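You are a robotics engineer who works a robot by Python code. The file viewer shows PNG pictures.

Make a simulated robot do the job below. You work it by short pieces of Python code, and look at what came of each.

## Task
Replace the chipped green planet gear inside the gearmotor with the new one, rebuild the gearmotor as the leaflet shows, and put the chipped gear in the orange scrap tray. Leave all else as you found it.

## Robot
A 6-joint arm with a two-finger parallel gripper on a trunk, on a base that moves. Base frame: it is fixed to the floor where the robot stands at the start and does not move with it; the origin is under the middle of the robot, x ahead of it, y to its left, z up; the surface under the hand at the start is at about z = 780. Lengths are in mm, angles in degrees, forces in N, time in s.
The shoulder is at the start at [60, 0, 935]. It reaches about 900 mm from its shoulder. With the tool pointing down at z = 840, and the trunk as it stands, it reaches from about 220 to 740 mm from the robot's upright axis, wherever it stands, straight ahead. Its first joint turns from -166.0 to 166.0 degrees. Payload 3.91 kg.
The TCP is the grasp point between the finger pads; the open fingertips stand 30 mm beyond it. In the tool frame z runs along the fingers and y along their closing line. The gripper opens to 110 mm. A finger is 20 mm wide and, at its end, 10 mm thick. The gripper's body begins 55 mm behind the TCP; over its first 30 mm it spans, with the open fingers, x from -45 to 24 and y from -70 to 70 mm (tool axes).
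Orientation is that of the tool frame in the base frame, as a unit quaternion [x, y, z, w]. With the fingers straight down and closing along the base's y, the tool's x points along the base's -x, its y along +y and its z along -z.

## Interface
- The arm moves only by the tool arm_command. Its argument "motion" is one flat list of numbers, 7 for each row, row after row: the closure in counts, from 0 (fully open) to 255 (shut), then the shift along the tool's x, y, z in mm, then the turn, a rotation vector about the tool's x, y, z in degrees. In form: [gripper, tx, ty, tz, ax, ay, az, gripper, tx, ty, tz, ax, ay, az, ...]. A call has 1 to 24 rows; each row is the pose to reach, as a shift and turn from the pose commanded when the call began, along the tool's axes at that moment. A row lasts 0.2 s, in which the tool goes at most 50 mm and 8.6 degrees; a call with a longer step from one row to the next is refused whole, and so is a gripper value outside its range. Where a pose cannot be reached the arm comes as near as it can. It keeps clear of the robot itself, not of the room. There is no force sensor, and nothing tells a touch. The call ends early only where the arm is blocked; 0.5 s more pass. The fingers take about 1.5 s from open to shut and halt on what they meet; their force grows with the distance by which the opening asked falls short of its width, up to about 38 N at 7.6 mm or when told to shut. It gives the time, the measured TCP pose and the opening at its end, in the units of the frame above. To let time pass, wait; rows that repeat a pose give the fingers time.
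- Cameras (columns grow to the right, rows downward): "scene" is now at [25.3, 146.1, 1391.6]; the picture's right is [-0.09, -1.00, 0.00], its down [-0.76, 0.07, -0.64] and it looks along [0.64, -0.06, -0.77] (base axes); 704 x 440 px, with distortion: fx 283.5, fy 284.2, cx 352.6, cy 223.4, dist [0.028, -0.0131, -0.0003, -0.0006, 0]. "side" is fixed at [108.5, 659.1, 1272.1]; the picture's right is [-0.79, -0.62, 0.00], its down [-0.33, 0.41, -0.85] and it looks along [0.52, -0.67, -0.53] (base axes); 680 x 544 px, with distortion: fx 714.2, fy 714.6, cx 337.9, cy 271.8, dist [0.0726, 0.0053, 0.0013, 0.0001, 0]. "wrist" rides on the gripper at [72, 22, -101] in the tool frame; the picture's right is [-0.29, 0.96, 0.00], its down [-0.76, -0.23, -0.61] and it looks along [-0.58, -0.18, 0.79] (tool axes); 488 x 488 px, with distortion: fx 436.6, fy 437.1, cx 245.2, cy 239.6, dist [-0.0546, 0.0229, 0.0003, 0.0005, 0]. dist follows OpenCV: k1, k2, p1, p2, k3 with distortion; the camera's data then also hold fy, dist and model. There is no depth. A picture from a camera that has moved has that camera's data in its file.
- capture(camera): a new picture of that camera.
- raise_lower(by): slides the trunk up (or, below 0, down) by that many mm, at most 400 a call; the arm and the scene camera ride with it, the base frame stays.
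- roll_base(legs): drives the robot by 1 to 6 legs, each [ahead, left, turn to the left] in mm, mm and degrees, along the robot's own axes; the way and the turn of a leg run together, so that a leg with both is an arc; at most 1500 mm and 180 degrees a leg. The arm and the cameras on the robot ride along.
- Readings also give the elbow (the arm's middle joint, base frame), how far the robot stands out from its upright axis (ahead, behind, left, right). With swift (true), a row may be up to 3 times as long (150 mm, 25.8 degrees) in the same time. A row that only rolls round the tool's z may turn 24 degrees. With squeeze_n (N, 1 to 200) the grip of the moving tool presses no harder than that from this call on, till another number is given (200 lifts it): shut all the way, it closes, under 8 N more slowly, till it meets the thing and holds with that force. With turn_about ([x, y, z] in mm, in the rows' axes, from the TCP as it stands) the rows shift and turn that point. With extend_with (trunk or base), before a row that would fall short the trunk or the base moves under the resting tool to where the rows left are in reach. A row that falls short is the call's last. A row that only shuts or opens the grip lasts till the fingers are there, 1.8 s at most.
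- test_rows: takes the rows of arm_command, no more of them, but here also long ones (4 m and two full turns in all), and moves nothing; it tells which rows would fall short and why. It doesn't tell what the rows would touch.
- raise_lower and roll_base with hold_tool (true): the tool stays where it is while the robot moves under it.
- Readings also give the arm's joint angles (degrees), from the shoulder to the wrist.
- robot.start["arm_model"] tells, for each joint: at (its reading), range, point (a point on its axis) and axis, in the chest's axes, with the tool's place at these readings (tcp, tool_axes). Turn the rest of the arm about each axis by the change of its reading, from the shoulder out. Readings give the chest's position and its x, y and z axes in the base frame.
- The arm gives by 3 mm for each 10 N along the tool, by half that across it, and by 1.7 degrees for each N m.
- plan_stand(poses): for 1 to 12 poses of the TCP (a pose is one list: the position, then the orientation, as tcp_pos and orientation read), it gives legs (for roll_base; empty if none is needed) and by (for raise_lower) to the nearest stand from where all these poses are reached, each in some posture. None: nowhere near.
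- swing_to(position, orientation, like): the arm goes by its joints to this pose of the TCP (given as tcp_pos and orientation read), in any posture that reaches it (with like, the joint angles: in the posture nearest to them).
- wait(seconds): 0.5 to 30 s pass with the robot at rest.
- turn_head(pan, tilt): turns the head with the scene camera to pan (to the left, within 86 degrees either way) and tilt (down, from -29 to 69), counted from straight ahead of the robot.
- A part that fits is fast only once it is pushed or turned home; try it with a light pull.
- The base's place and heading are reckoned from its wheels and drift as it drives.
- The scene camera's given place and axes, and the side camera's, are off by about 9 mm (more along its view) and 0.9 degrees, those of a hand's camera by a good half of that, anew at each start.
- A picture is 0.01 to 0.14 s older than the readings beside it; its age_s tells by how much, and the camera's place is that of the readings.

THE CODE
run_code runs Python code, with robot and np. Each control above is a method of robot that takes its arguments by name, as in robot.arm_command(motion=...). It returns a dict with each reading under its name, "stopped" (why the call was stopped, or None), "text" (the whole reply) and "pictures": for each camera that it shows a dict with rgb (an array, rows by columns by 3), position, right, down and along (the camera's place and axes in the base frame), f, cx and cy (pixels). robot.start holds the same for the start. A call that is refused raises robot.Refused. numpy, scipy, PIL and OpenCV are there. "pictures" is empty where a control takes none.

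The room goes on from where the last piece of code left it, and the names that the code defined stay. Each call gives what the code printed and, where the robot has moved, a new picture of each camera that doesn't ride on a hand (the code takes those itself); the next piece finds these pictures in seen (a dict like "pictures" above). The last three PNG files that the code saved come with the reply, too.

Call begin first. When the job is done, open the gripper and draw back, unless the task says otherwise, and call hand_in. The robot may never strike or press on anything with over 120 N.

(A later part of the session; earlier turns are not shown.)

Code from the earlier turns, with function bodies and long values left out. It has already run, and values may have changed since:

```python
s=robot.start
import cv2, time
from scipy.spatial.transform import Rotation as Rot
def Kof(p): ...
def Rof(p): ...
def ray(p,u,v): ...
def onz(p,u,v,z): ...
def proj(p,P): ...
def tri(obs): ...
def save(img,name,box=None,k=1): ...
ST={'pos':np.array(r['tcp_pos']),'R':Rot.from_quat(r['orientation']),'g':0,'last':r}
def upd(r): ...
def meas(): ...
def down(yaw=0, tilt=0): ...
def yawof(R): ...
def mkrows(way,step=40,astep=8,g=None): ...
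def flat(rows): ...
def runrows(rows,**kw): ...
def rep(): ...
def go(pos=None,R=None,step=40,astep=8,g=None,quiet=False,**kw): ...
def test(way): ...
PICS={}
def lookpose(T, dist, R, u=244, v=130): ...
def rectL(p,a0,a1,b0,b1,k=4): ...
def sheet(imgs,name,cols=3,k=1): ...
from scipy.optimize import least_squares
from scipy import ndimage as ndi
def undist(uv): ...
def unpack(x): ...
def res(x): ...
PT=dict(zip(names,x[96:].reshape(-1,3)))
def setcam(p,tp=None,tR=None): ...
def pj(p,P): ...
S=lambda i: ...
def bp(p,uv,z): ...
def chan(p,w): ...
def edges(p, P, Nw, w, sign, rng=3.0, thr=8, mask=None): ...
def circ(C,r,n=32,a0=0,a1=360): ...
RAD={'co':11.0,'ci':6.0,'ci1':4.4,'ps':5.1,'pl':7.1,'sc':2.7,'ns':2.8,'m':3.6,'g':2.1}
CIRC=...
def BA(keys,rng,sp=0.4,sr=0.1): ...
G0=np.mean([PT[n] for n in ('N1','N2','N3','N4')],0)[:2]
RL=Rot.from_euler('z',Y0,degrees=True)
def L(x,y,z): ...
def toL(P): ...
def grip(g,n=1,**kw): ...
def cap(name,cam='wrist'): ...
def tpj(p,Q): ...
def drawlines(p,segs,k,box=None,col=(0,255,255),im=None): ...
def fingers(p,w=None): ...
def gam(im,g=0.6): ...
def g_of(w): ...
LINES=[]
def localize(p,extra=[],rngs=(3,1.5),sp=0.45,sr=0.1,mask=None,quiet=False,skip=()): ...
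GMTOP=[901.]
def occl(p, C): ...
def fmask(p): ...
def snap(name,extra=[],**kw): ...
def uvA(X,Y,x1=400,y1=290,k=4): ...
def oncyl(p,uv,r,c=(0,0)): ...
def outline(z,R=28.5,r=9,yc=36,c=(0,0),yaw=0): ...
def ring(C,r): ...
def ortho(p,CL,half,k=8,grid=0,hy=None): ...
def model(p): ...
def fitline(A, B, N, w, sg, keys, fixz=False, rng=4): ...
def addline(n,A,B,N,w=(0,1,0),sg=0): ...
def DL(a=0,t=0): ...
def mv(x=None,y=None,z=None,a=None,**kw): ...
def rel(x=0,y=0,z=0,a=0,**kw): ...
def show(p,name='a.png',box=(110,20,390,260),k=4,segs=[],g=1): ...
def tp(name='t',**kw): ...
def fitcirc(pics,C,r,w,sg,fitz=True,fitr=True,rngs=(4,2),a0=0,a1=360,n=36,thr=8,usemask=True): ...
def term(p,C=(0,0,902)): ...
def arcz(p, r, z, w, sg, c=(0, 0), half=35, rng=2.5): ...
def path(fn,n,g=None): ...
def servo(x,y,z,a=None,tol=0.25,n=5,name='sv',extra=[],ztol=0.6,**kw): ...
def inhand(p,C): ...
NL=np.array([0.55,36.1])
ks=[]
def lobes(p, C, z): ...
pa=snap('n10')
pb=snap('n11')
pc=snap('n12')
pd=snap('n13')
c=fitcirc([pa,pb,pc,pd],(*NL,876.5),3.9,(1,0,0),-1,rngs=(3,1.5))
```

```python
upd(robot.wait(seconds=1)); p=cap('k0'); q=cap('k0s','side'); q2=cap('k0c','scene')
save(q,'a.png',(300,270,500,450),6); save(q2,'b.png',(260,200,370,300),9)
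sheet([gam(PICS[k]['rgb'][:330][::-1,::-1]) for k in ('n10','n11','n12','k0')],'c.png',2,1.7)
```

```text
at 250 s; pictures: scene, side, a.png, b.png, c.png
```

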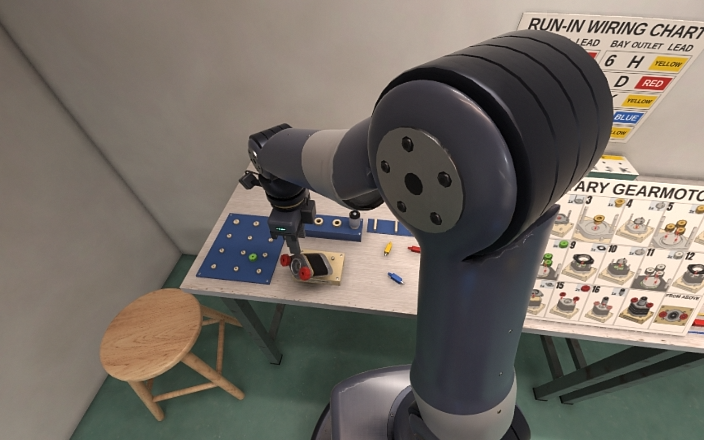

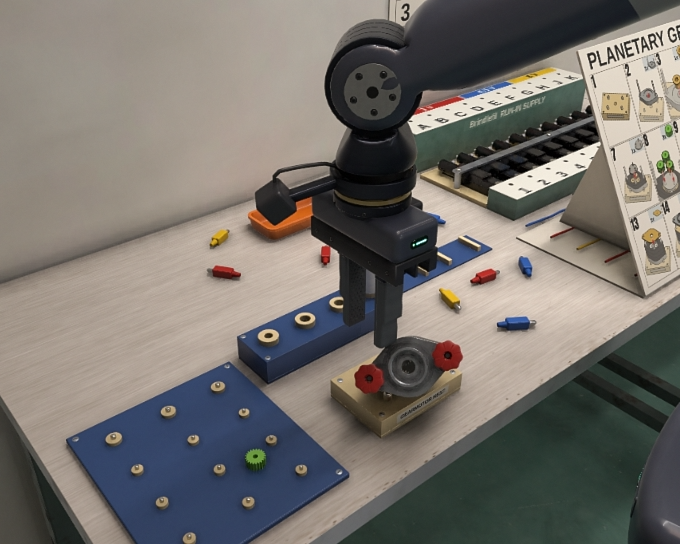

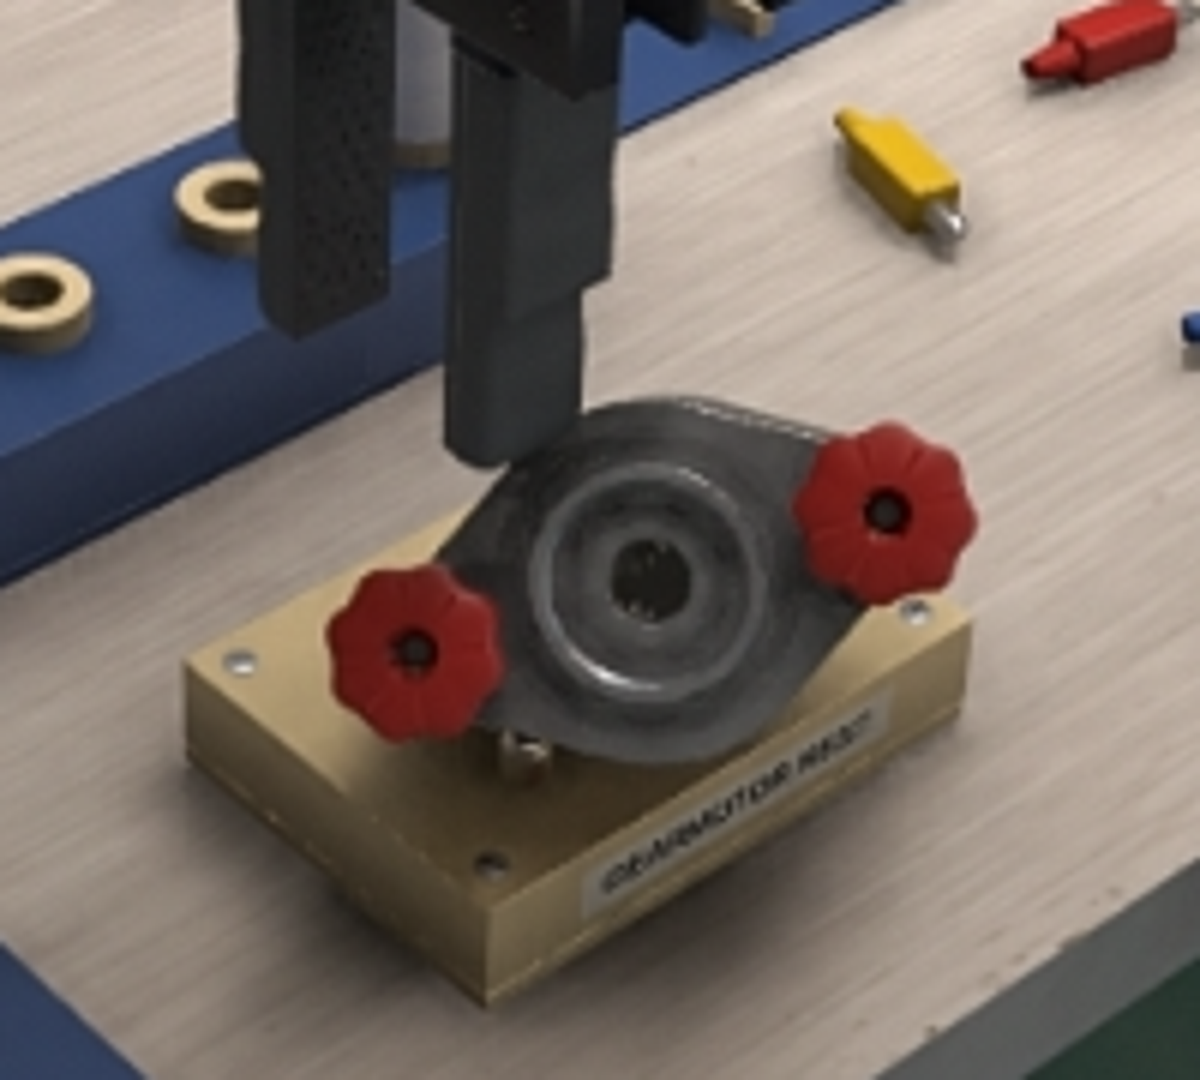

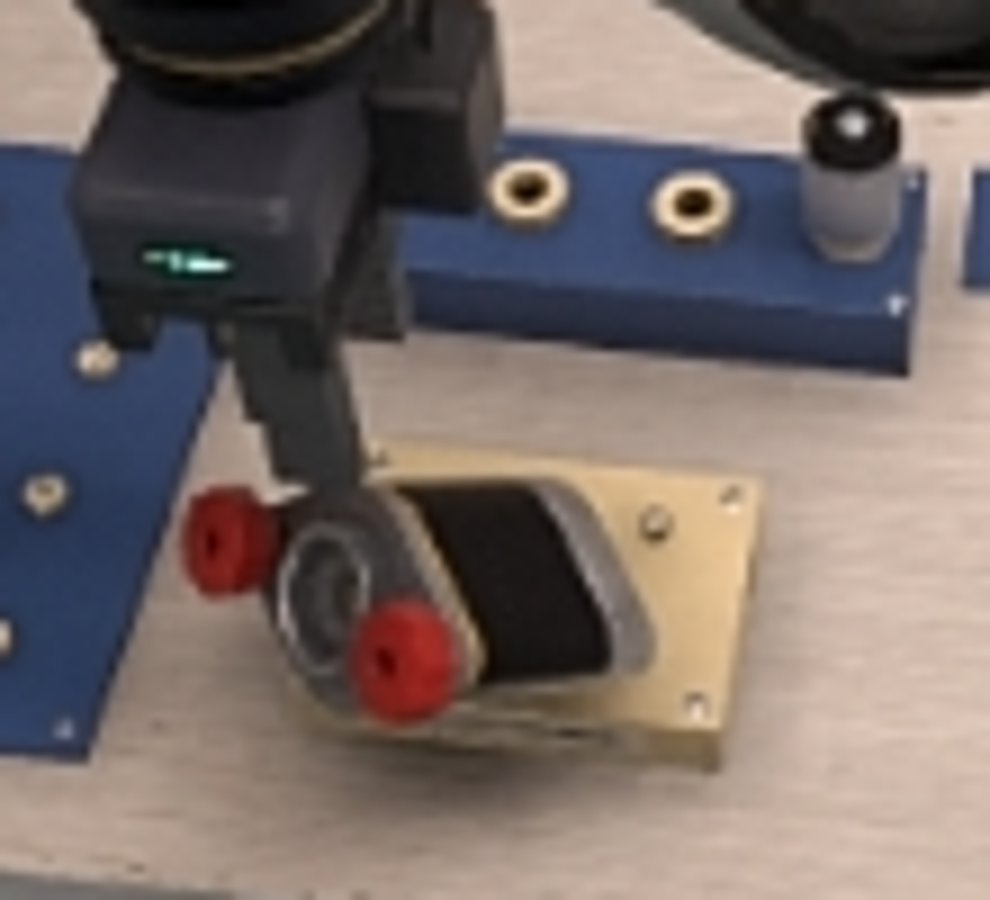

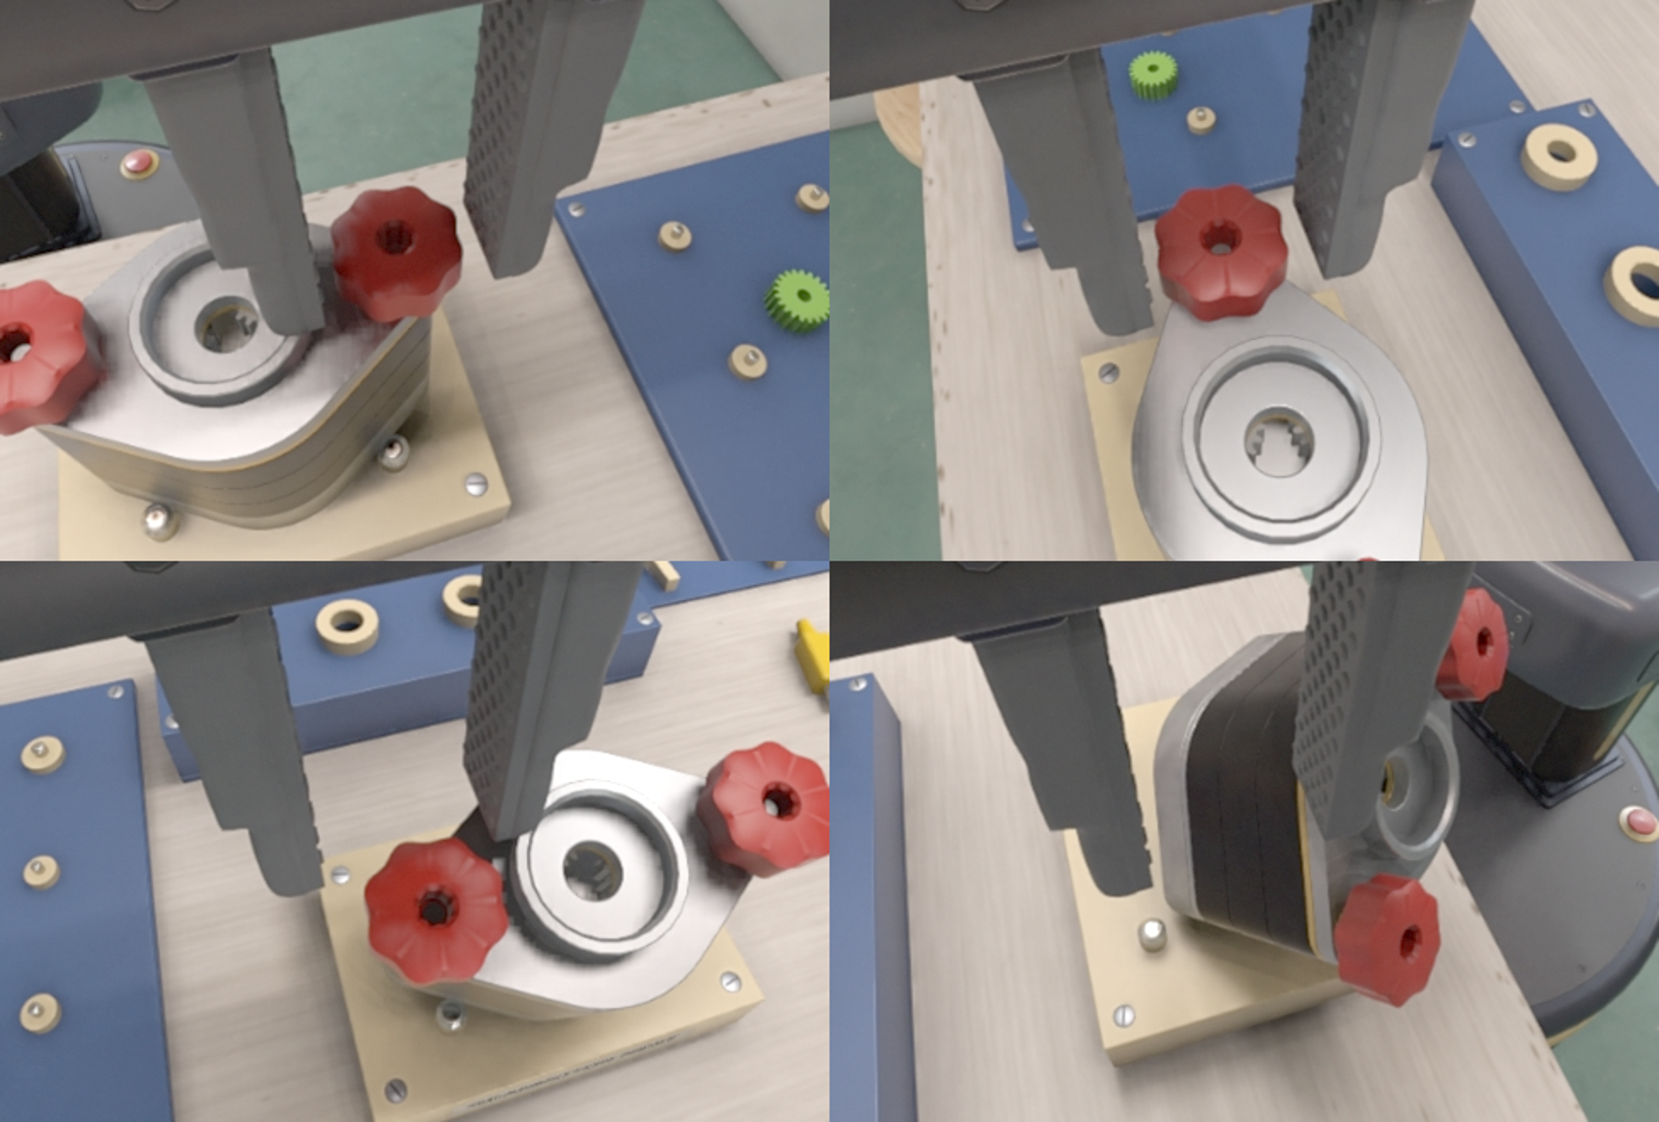

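```python
def loc_fixed(p,rngs=(9,5,3,1.5),skip=(),init=None):
    p=dict(p); p0=np.array(p['position'],float); R0=Rot.from_matrix(Rof(p).T); x=np.zeros(6)
    def setp(x):
        M=(Rot.from_rotvec(x[3:],degrees=True)*R0).as_matrix(); p['position']=p0+x[:3]; p['right'],p['down'],p['along']=M[:,0],M[:,1],M[:,2]
    if init:
        so=least_squares(lambda x:(setp(x),np.r_[(pj(p,np.array([PT[n] for n in init]))-np.array(list(init.values()))).ravel(),x[:3]/9,x[3:]/0.9])[1],x); x=so.x; setp(x); print(so.fun.round(1))
    for rng in rngs:
        E=[]
        for n,ri,w,sg in CIRC:
            if n in skip or n[0] not in 'CP': continue
            P,N=circ(PT[n],RAD[ri],16); e,sc,ok=edges(p,P,N,w,sg,rng,8)
            if ok.sum()>=10: E.append((e,sc,P[ok],N[ok]))
        for n,A,B,N_,w,sg in LINES:
            if n=='n+x' or np.linalg.norm(B-A)<20: continue
            P=A+(B-A)*np.linspace(.1,.9,6)[:,None]; N=np.tile(N_,(6,1)); e,sc,ok=edges(p,P,N,w,sg,rng,8)
            if ok.sum()>=3: E.append((e,sc,P[ok],N[ok]))
        e,sc,P,N=[np.concatenate(z) for z in zip(*E)]
        def res(x):
            setp(x); o=((bp(p,e,P[:,2])-P)*N).sum(1)*sc/0.3
            return np.r_[np.sign(o)*np.sqrt(np.log1p(o*o)),x[:3]/9,x[3:]/0.9]
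        so=least_squares(res,x); x=so.x; setp(x)
    print(x,len(e),so.fun[:-6].std()); return p
SD=loc_fixed(s['pictures']['side'],(2,1.5),init=dict(C1=(268,336),C2=(305,319),C3=(339,302),C4=(370,287),P00=(114,438),P02=(218,386),P32=(301,469),P30=(189,538),G=(256,456),M=(401,293),N2=(382,414),N4=(453,372),N1=(340,380)))
def fixcam(q,ref):
    for k in ('position','right','down','along'): q[k]=ref[k]
    return q
def side(name='sd'): return fixcam(cap(name,'side'),SD)
fixcam(PICS['k0s'],SD)
SC=loc_fixed(s['pictures']['scene'],(1.5,1.0),init=dict(C1=(301,220),C2=(319,221),C3=(337,223),C4=(355,225),G=(253,256.5),M=(316,239),P00=(237,221),P30=(213,266),P32=(258,271),P02=(276,226)))
print(PICS['k0c']['position'],s['pictures']['scene']['position'],PICS['k0c']['along'],s['pictures']['scene']['along'])
save(drawlines(SD,model(SD),5,(300,260,480,450)),'a.png')
```

```text
[ 0.4 -0.5  0.  -0.7  0.2  0.3 -0.   0.8 -0.2 -0.  -0.   0.2  0.1 -0.   0.4  0.2 -0.6  0.1  0.2 -0.1  0.1  0.1 -0.4 -0.3 -0.   0.  -0.5 -0.3 -0.2
  0.4  0.2 -0.1]
[-3.48 -1.55 -1.81  0.26  0.29 -0.19] 364 0.4041128656074104
[-0.3 -0.4 -0.2  0.4 -0.   0.3 -0.4  0.1 -0.1 -0.  -0.8  0.3 -0.3  0.3  0.8 -0.3  0.8 -0.2  0.5 -0.5  1.   0.3 -1.7 -0.7 -0.1 -0.5]
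[ 10.95   1.56 -18.27  -0.29   0.03  -0.82] 381 0.5363984702943734
[  24.8  146.6 1391.4] [  25.3  146.1 1391.6] [ 0.64 -0.06 -0.77] [ 0.64 -0.06 -0.77]
at 250 s; pictures: a.png
```

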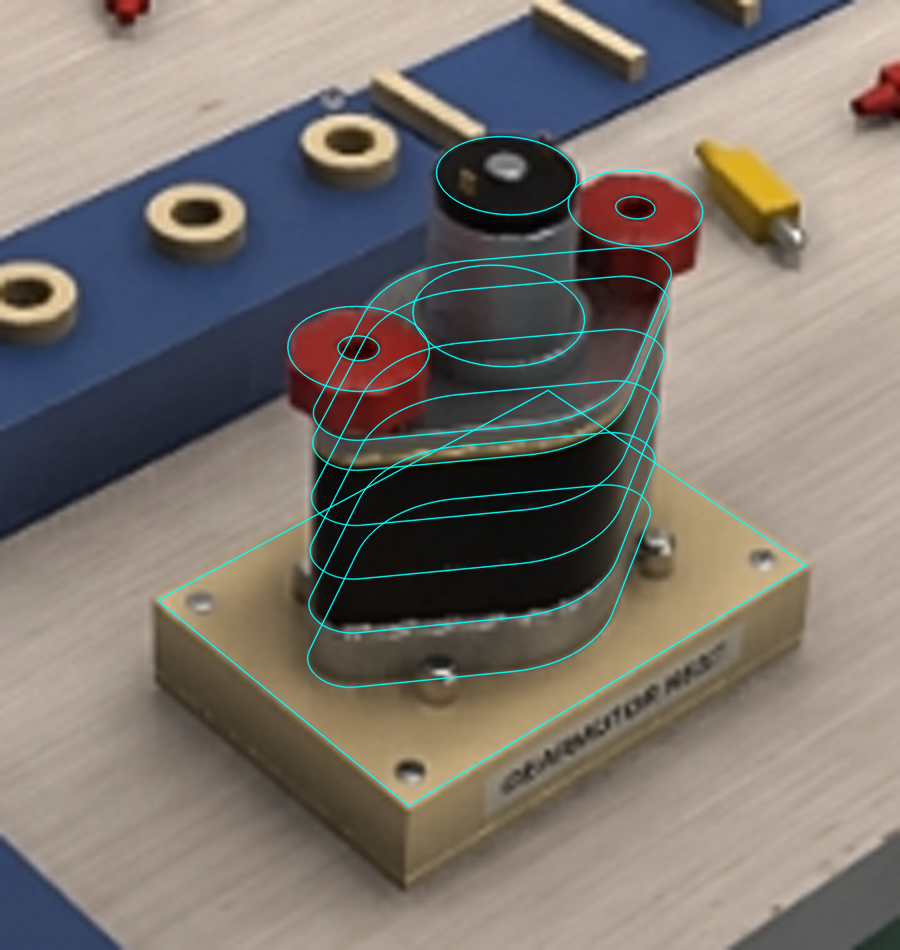

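```python
fixcam(PICS['k0c'],SC)
pk=PICS['k0']; localize(pk,rngs=(3,1.5))
cv=lambda X,Y,x0,y0,k:(x0+(X+.5)/k-.5,y0+(Y+.5)/k-.5)
wv=lambda X,Y:(487-((X+.5)/1.7-.5-488),329-((Y+.5)/1.7-.5-330))
B={'nl':(0,36,76),'nr':(0,-36,75.2),'h':(0,0,60.1),'c':(0,0,66.2)}
ob=[(PICS['k0s'],'nl',cv(415,650,300,270,6)),(PICS['k0s'],'nr',cv(887,511,300,270,6)),(PICS['k0s'],'h',cv(651,580,300,270,6)),(PICS['k0s'],'c',cv(648,582,300,270,6)),
(PICS['k0c'],'nl',cv(212,546,260,200,9)),(PICS['k0c'],'nr',cv(384,660,260,200,9)),(PICS['k0c'],'c',cv(323,600,260,200,9)),
(pk,'nl',wv(1411,941)),(pk,'nr',wv(1485,640)),(pk,'h',wv(1383,783))]
def BW(x,Q): 
    q=Rot.from_rotvec(x[3:],degrees=True).apply(np.array(Q,float))+x[:3]; return RL.apply(q)+np.r_[G0,0]
so=least_squares(lambda x:np.concatenate([pj(p,BW(x,B[n]))-uv for p,n,uv in ob]),np.r_[0,0,815,-35,-35,0]); xb=so.x; print(xb,so.fun.round(1))
def bodyseg(x):
    o=[BW(x,toL(outline(z,26.5,8))) for z in (0,13.6,53.5,60.1)]
    o+=[BW(x,toL(ring(L(0,y,z),r_))) for y,z,r_ in ((0,66.2,16.3),(36,76,13),(-36,75.2,13),(0,60.1,6))]
    return o
Rb=Rot.from_rotvec(xb[3:],degrees=True); print('axes',Rb.as_matrix().T)
for z in (0,13.6,53.5,60.1):
    o=toL(BW(xb,toL(outline(z,26.5,8)))); print(z,'low',o[o[:,2].argmin()],'high',o[o[:,2].argmax()])
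sheet([drawlines(pk,[pj(pk,o) for o in bodyseg(xb)],3,(60,20,360,320))[::-1,::-1],drawlines(PICS['k0c'],[pj(PICS['k0c'],o) for o in bodyseg(xb)],10,(265,210,355,300))],'a.png',2)
```

```text
loc: tcpL [ -0.5   35.97 898.23] dL [-0.65 -0.   -0.07] drot [ 0.02  0.05 -0.05] sd [0.21 0.44 0.45] rms 0.48 12 n+x 
[ -7.91  -8.17 820.27 -30.95 -46.32 -25.53] [-1.1 -0.3 -0.5  2.2 -0.7 -0.4 -0.3 -0.2  0.8 -0.   2.1  1.8  2.   0.4  0.9 -2.7  1.9  0.6 -3.2  3.3]
axes [[ 0.61 -0.17  0.77]
 [ 0.56  0.78 -0.28]
 [-0.55  0.61  0.57]]
0 low [-17.72   3.34 798.52] high [  1.9  -19.69 842.03]
13.6 low [-25.25  11.59 806.28] high [ -5.63 -11.44 849.79]
53.5 low [-47.34  35.79 829.05] high [-27.72  12.76 872.56]
60.1 low [-51.    39.79 832.81] high [-31.37  16.76 876.33]
at 250 s; pictures: a.png
```

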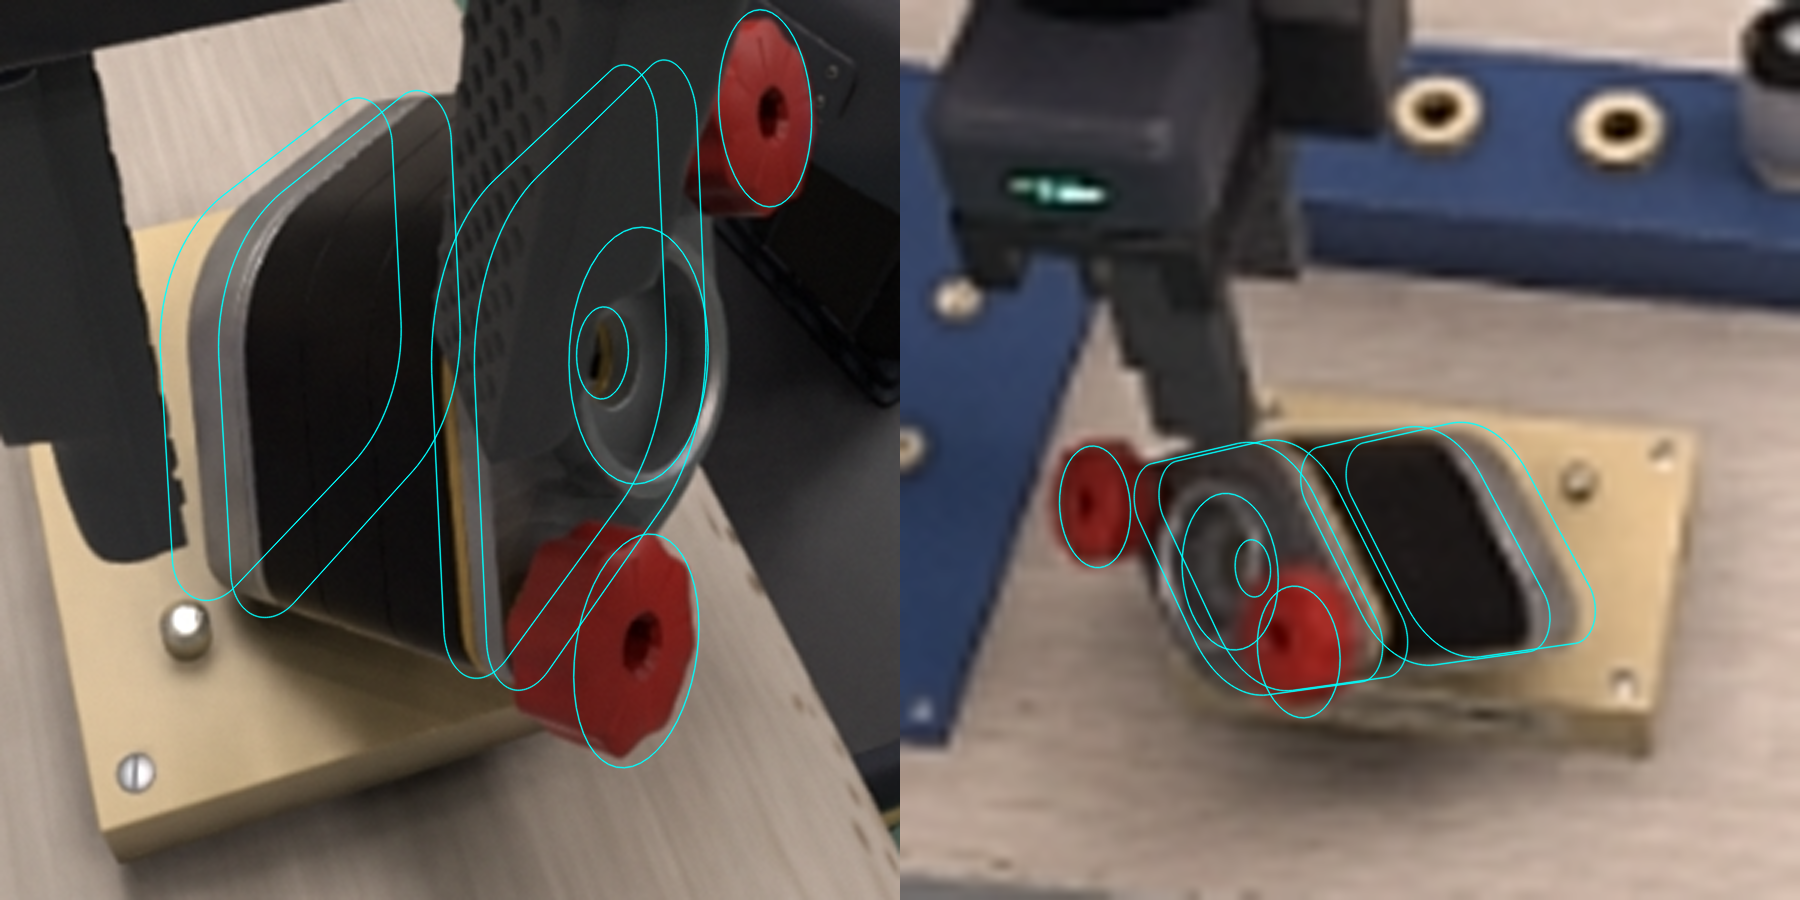

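```python
ims=[side()['rgb'][300:440,320:480]]
for dz in (1.5,2,3):
    rel(z=dz,step=0.5,quiet=True); upd(robot.wait(seconds=0.5)); ims.append(side()['rgb'][300:440,320:480])
    df=np.abs(ims[-1].astype(int)-ims[0])[50:100,30:150].mean(); print(df)
    if df>6: break
sheet(ims,'a.png',2,4)
```

```text
2.838611111111111
5.731166666666667
10.218166666666667
at 254 s; pictures: scene, side, a.png
```

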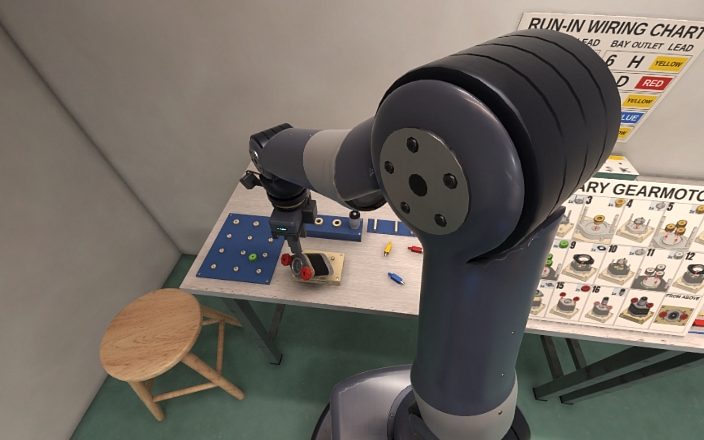

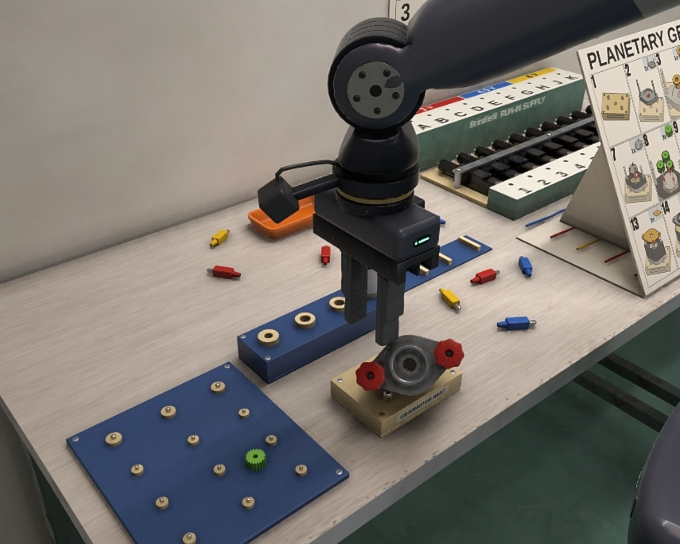

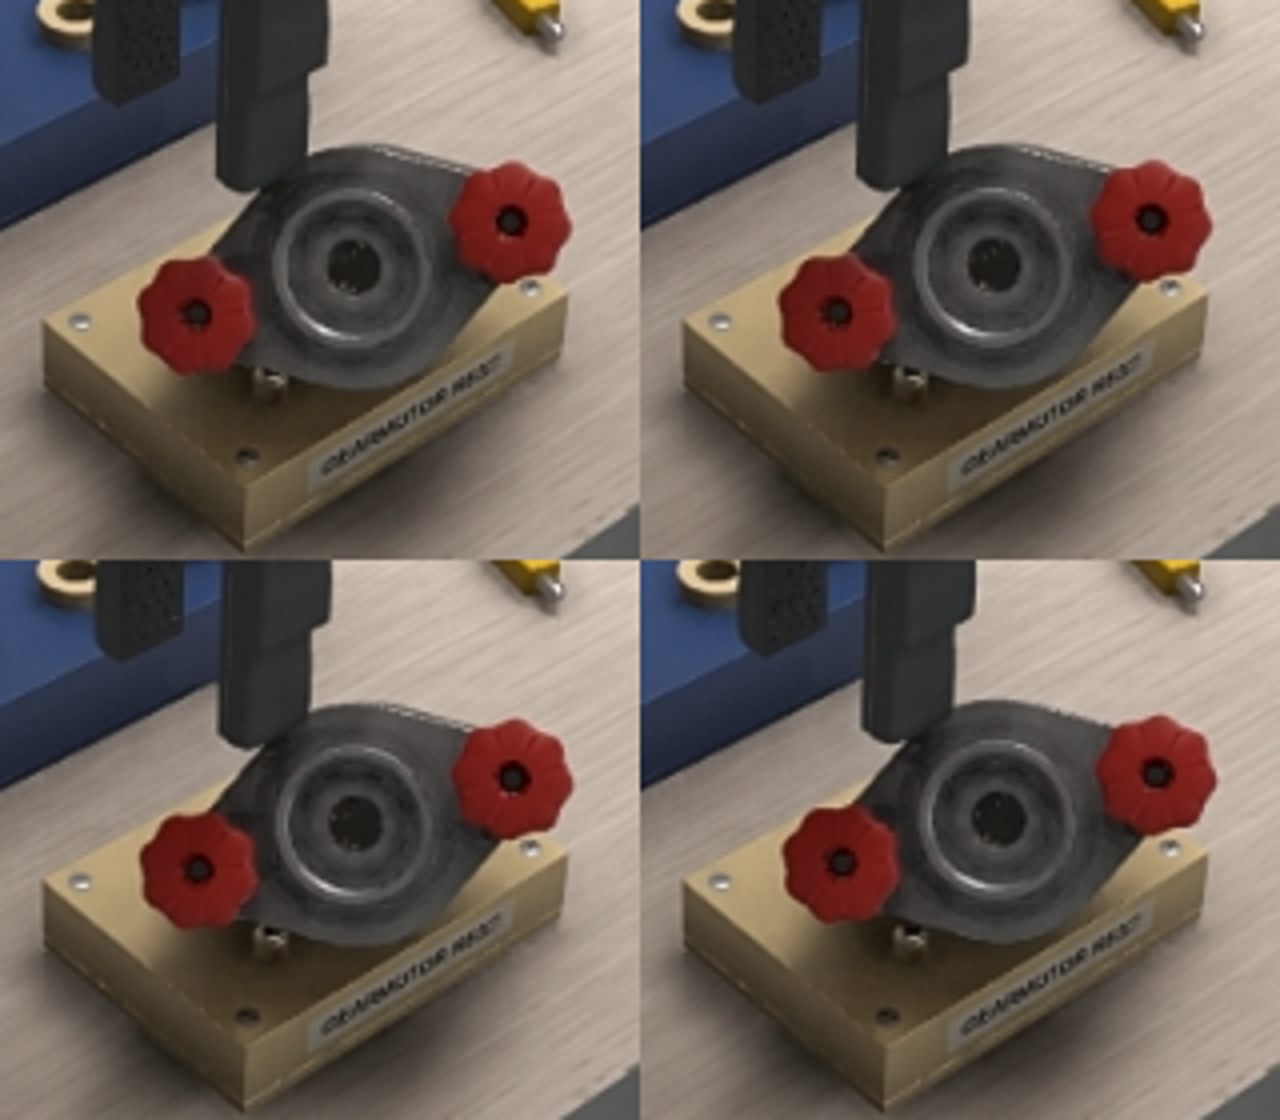

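```python
rep(); print(ST['last']['text'])
for k in ('n10','n11','n12','n13','k0'):
    p=PICS[k]; print(k,RL.inv().apply(p['tcp']-p['cpos']),(p['tR']*p['cR'].inv()).as_rotvec(degrees=True),p['w'])
p=cap('k1'); print(RL.inv().apply(p['tcp']-p['cpos']))
save(gam(p['rgb'][:330][::-1,::-1]),'a.png',None,2.5)
```

```text
t 254.1 meas [407.1 222.4 906.3] err [1.63 0.61 1.5 ] rot err [ 0.36  0.29 -0.54] yaw -103.2 w 32.7
time: 254.1
tcp_pos: [407.1, 222.4, 906.3]
orientation: [0.784, 0.621, 0.0, -0.004]
gripper_width: 32.7
joint angles: [-32.5, 23.7, 0.0, 91.1, 0.4, 65.3, 135.5]
elbow: [161.1, 64.3, 1283.2]
trunk travel left (down, up): [-375.0, 215.0]
robot x, y, heading: [1.4, 0.3, 0.1]
stands out: [468.0, 296.0, 314.0, 296.0]
chest position: [-0.4, -0.2, 935.1]
chest axes: [[1.0, 0.0, -0.0003], [0.0, 1.0, -0.001], [0.0003, 0.001, 1.0]]
head pan, tilt: [-5.1, 50.0]
n10 [-0.49  1.85  1.7 ] [0.04 0.34 0.18] 32.6
n11 [ 0.79  1.62 -0.2 ] [-0.07  0.09 -0.05] 32.6
n12 [3.46 1.61 6.3 ] [-0.15 -0.33  0.18] 32.4
n13 [0.34 4.08 7.1 ] [ 0.56  0.59 -0.62] 32.7
k0 [0.24 4.06 7.  ] [ 0.47  0.52 -0.62] 32.7
[1.45 0.95 1.5 ]
at 254 s; pictures: a.png
```

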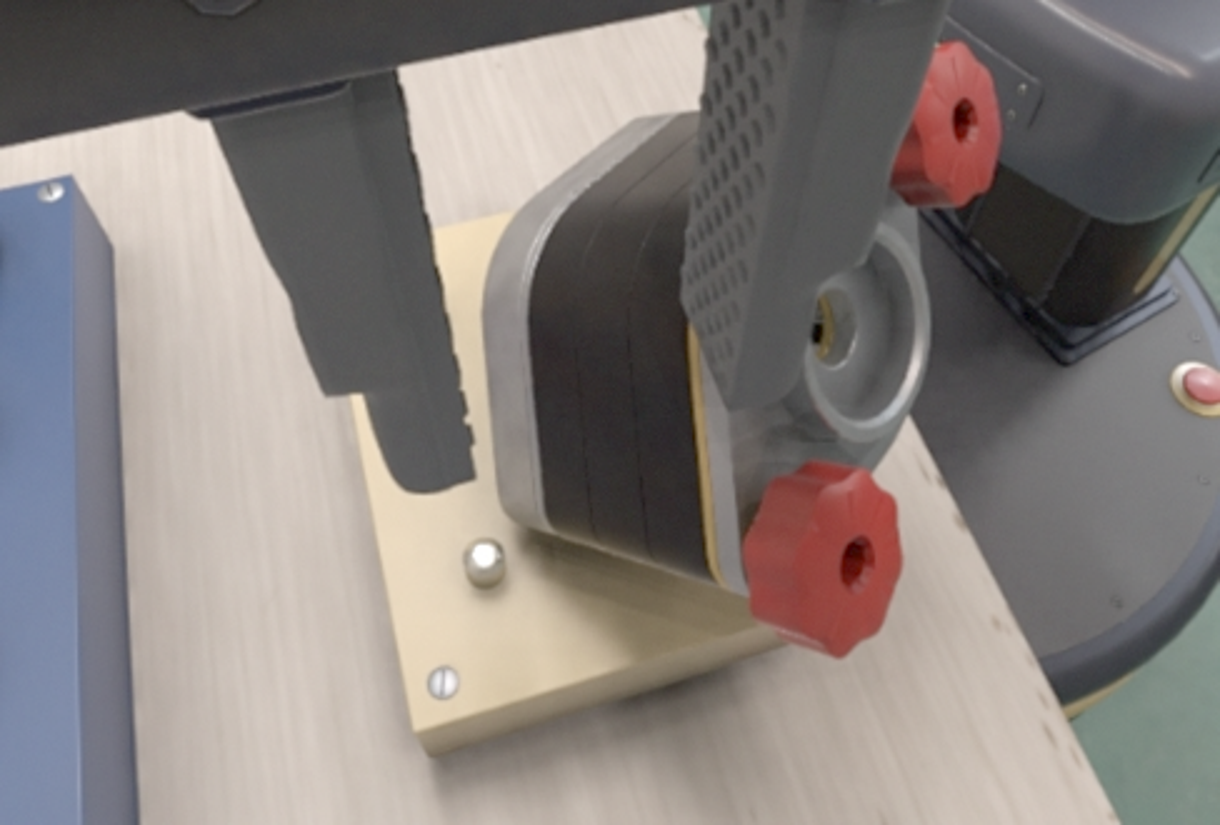

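```python
def loc2(p,**kw):
    # start from the measured pose; weak prior (hand may be deflected)
    setcam(p,p['tcp']-np.array([0.3,0.4,0.3]),p['tR']); return localize(p,rngs=(4,2.5,1.5),sp=3,sr=0.5,**kw)
GMTOP[0]=700
def housemask(p,x):
    m=fmask(p).astype(np.uint8); pts=np.concatenate([pj(p,o) for o in bodyseg(x)]); h=cv2.convexHull(pts.round().astype(np.int32))
    mm=np.zeros_like(m); cv2.fillConvexPoly(mm,h,1); mm=cv2.dilate(mm,np.ones((17,17),np.uint8)); return (m>0)&(mm==0)
for k in ('k0','k1'): loc2(PICS[k],mask=housemask(PICS[k],xb))
pk=PICS['k1']; q=side('k1s'); q2=fixcam(cap('k1c','scene'),SC)
save(gam(drawlines(pk,[],4,(100,40,350,300))[::-1,::-1]),'a.png'); save(q,'b.png',(340,320,480,420),8); save(q2,'c.png',(270,240,350,295),12)
```

```text
loc: tcpL [ -1.49  39.29 902.68] dL [-1.64  3.32  4.38] drot [-0.27 -0.21 -0.54] sd [0.82 0.37 1.4 ] rms 0.34 43 K4 N1 n+x n+y 
loc: tcpL [ -0.15  36.81 905.5 ] dL [-0.3   0.84  0.7 ] drot [-0.05 -0.08 -0.44] sd [0.84 0.41 1.37] rms 0.32 44 K4 N1 n+x n+y
at 254 s; pictures: a.png, b.png, c.png
```

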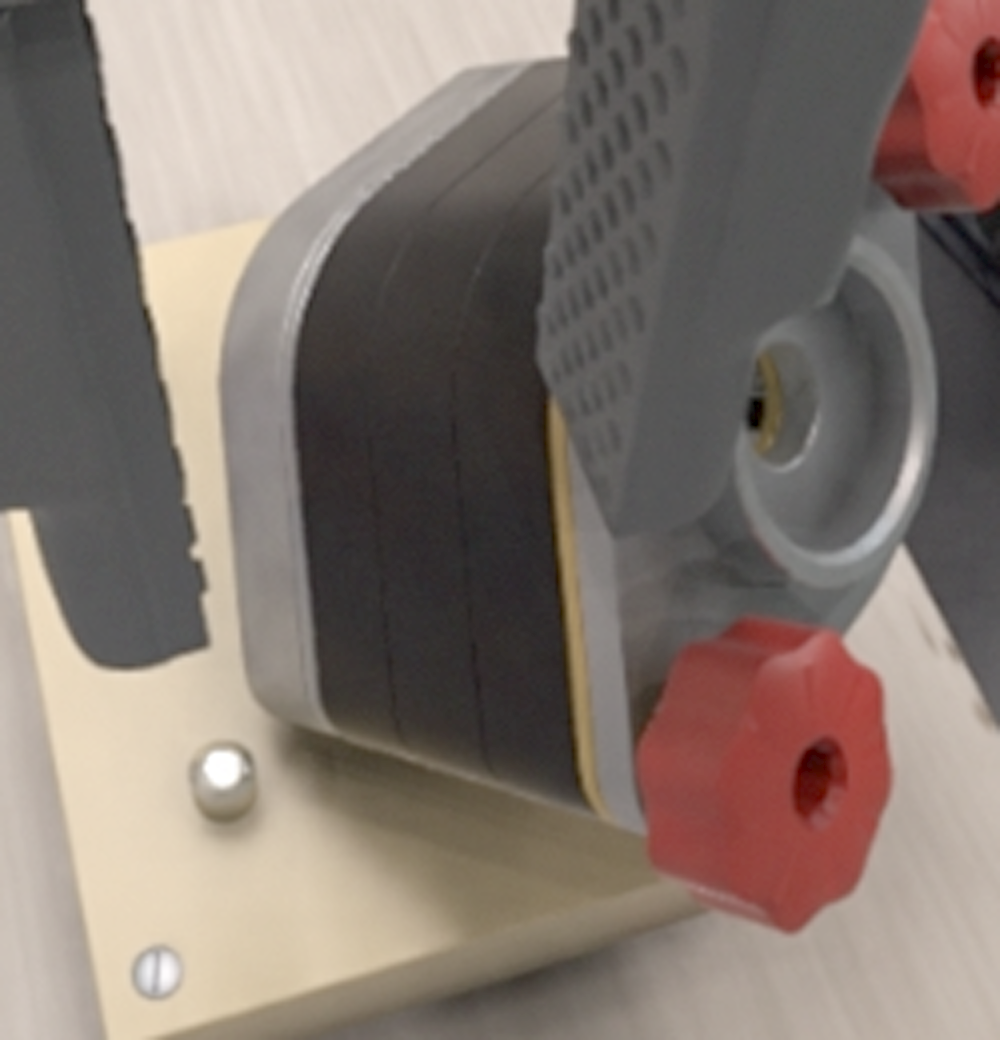

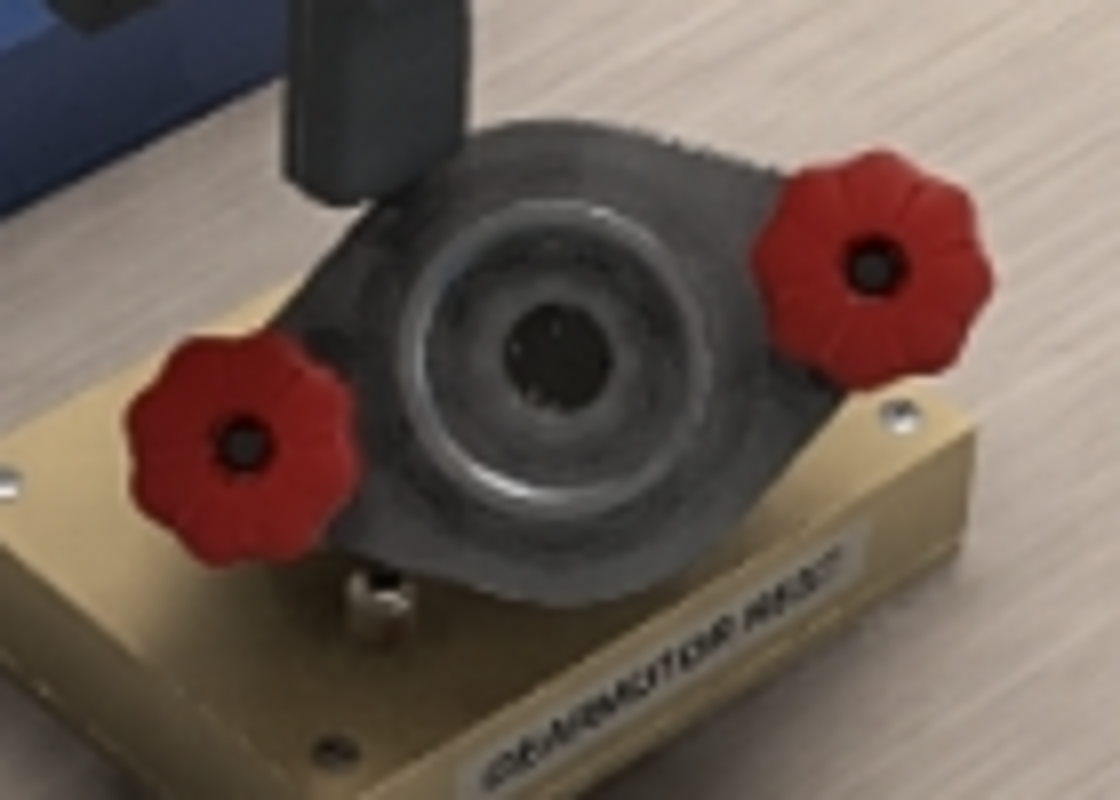

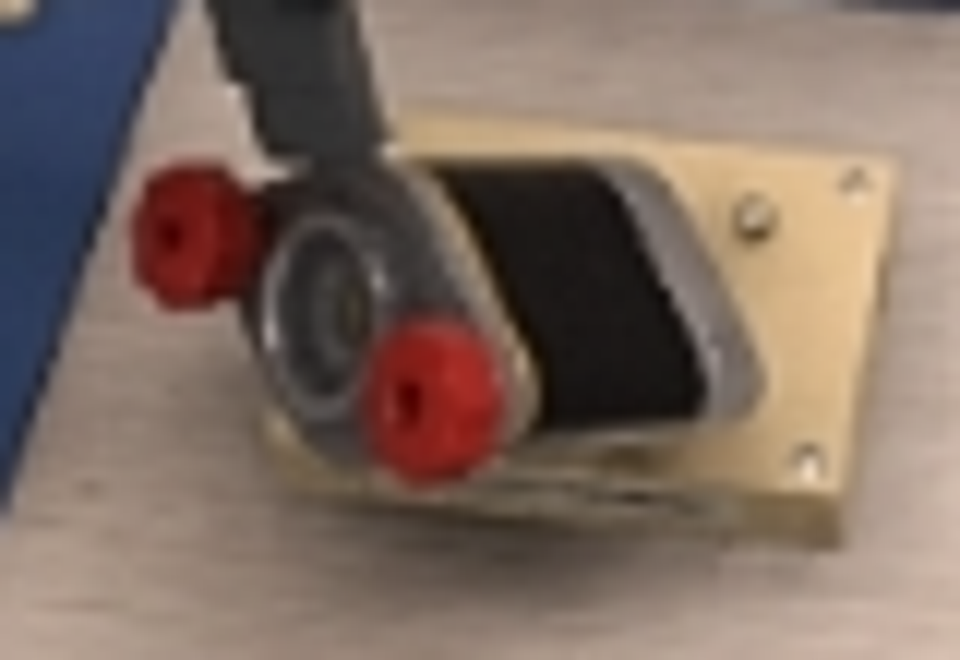

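```python
wv=lambda X,Y:uvA(X,Y,350,300,4)
B={'nl':(0,36,76),'nr':(0,-36,75.2),'h':(0,0,60.1),'c':(0,0,66.2)}
ob=[(q,'nl',cv(243,446,340,320,8)),(q,'nr',cv(874,268,340,320,8)),(q,'h',cv(557,356,340,320,8)),(q,'c',cv(553,356,340,320,8)),
(q2,'nl',cv(172,238,270,240,12)),(q2,'nr',cv(409,400,270,240,12)),(q2,'c',cv(324,317,270,240,12)),
(pk,'nl',wv(821,780)),(pk,'nr',wv(998,70)),(pk,'h',wv(783,404))]
eo=[(pk,0,wv(*a)) for a in [(222,400),(235,560),(245,660),(260,240),(350,155),(440,85)]]+[(pk,13.6,wv(*a)) for a in [(295,400),(308,580),(318,690),(330,250),(430,145)]]+[(pk,53.5,wv(*a)) for a in [(548,450),(563,600),(578,750)]]
def dens(o):
    return np.concatenate([a+(b-a)*np.linspace(0,1,max(2,int(np.linalg.norm(b-a)*5)),endpoint=False)[:,None] for a,b in zip(o[:-1],o[1:])])
OD=dens(toL(outline(0,26.5,8)))
def resb(x):
    r_=[pj(p,BW(x,B[n]))-uv for p,n,uv in ob]
    r_.append([np.linalg.norm(pj(p,BW(x,OD+[0,0,z]))-uv,axis=1).min() for p,z,uv in eo]); return np.concatenate(r_)
so=least_squares(resb,xb,diff_step=1e-3); xb=so.x; print(xb,so.fun.round(1))
Rb=Rot.from_rotvec(xb[3:],degrees=True); print('axes',Rb.as_matrix().T)
for z in (0,13.6,53.5,60.1):
    o=toL(BW(xb,OD+[0,0,z])); print(z,'low',o[o[:,2].argmin()],'high',o[o[:,2].argmax()])
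print('cog',toL(BW(xb,(0,0,31))),'shaft',toL(BW(xb,(0,0,-10))),toL(BW(xb,(0,0,-18))))
o=toL(BW(xb,OD)); print(o[o[:,2]<o[:,2].min()+3][::20])
# pins
for nm,obs_ in {'pinNL':[(S(1),487-206,329-262),(PICS['A1'],*uvA(430,990))],'pinNR':[(S(1),487-297,329-235),(PICS['A1'],*uvA(848,970))]}.items():
    P_=toL(tri(obs_)[0]); print(nm,P_,'in body',Rb.inv().apply(P_-xb[:3]))
sheet([drawlines(pk,[pj(pk,o) for o in bodyseg(xb)],3,(60,20,360,320))[::-1,::-1],drawlines(q2,[pj(q2,o) for o in bodyseg(xb)],10,(265,210,355,300))],'a.png',2)
```

```text
[-14.16  -8.35 821.34 -31.9  -41.78 -26.04] [-1.1  0.4 -0.8  0.3  0.1  0.2  0.1  0.3 -0.4  0.6 -0.4  1.1  0.1  0.6 -0.6 -1.1  0.7  0.3  0.1  2.   0.2  0.4  0.2  0.7  0.6  0.2  0.6  0.2  0.3
  0.8  0.   0.8  0.1  0.9]
axes [[ 0.66 -0.19  0.72]
 [ 0.57  0.76 -0.31]
 [-0.49  0.62  0.61]]
0 low [-24.09   4.56 800.44] high [ -4.22 -21.26 842.25]
13.6 low [-30.79  12.94 808.8 ] high [-10.92 -12.88 850.61]
53.5 low [-50.44  37.53 833.33] high [-30.57  11.7  875.13]
60.1 low [-53.69  41.59 837.39] high [-33.82  15.77 879.19]
cog [-29.42  10.75 840.4 ] shaft [ -9.23 -14.51 815.2 ] [ -5.29 -19.44 810.28]
[[  0.71  21.41 803.42]
 [ -2.61  19.17 803.01]
 [ -5.93  16.94 802.59]
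 [ -9.25  14.7  802.17]
 [-12.57  12.47 801.75]
 [-15.89  10.23 801.34]
 [-19.21   7.99 800.92]
 [-22.61   5.67 800.52]
 [-26.21   2.78 800.53]
 [-29.44  -0.46 801.19]
 [-32.21  -3.94 802.46]]
pinNL [-20.09  28.86 810.01] in body [-19.34  28.6   18.88]
pinNR [-19.72 -28.97 809.68] in body [ -8.14 -15.24 -17.14]
at 254 s; pictures: a.png
```

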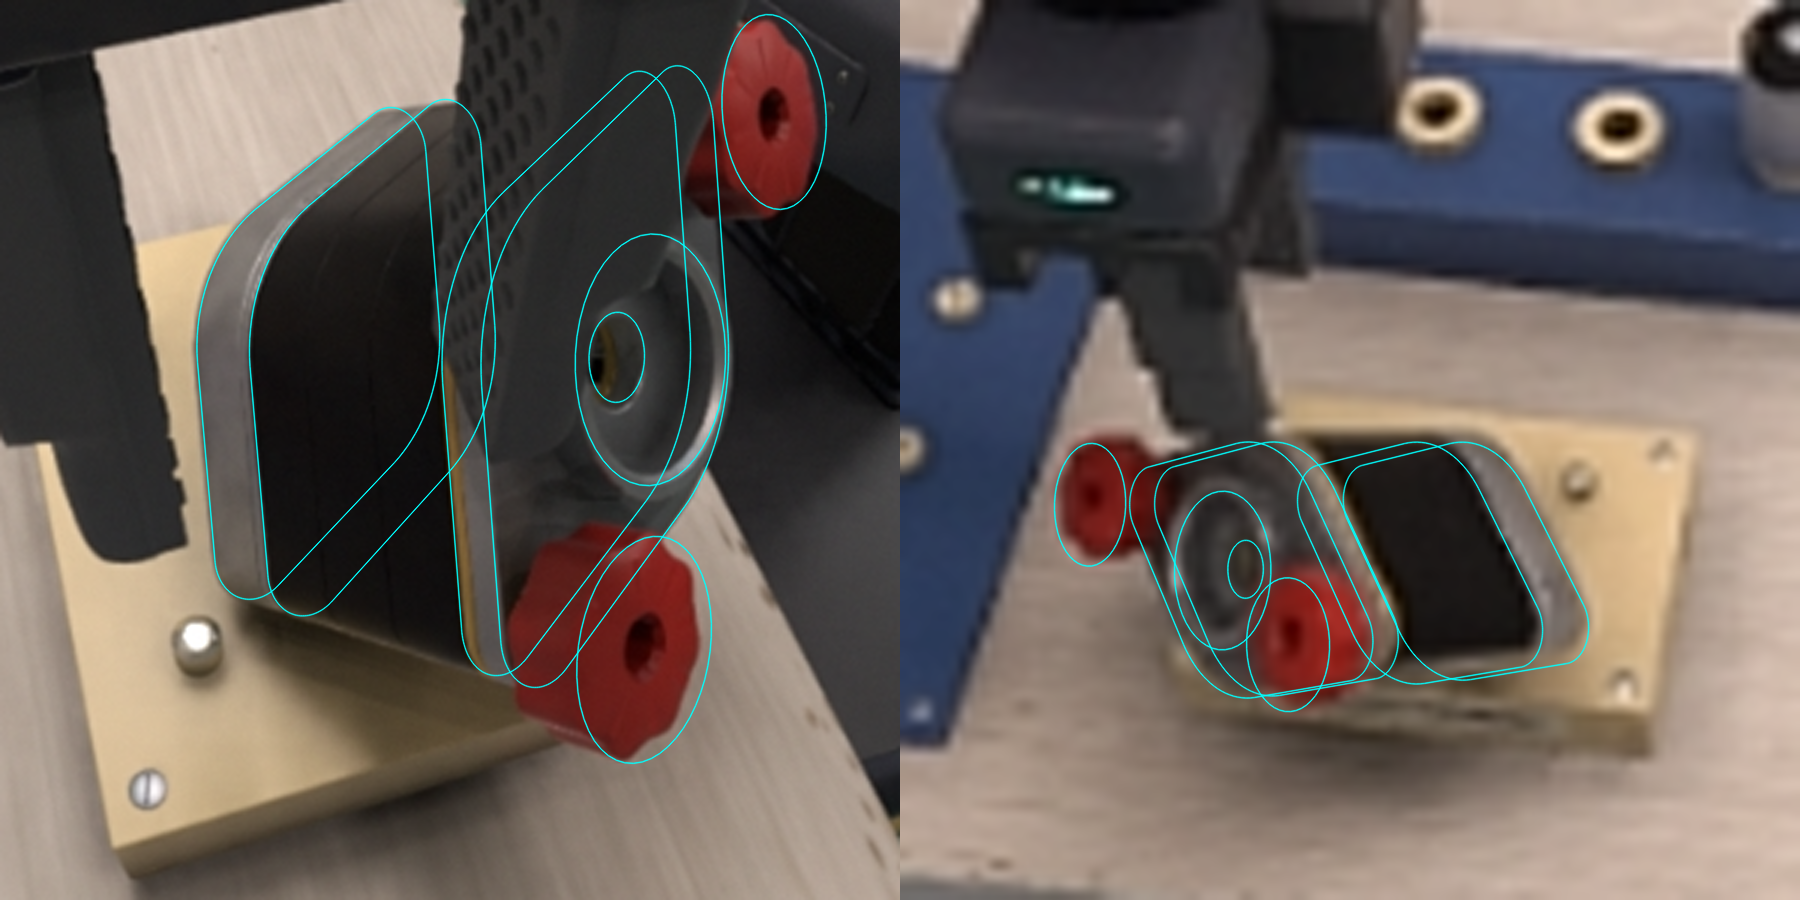

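```python
a=rectL(PICS['L1'],195,275,180,280,9); b=rectL(PICS['Le'],5,150,170,235,9)
save(a,'a.png'); save(b,'b.png')
save(ortho(S(7),(-40,0,780),80,4,10,120),'c.png')
```

```text
at 254 s; pictures: a.png, b.png, c.png
```

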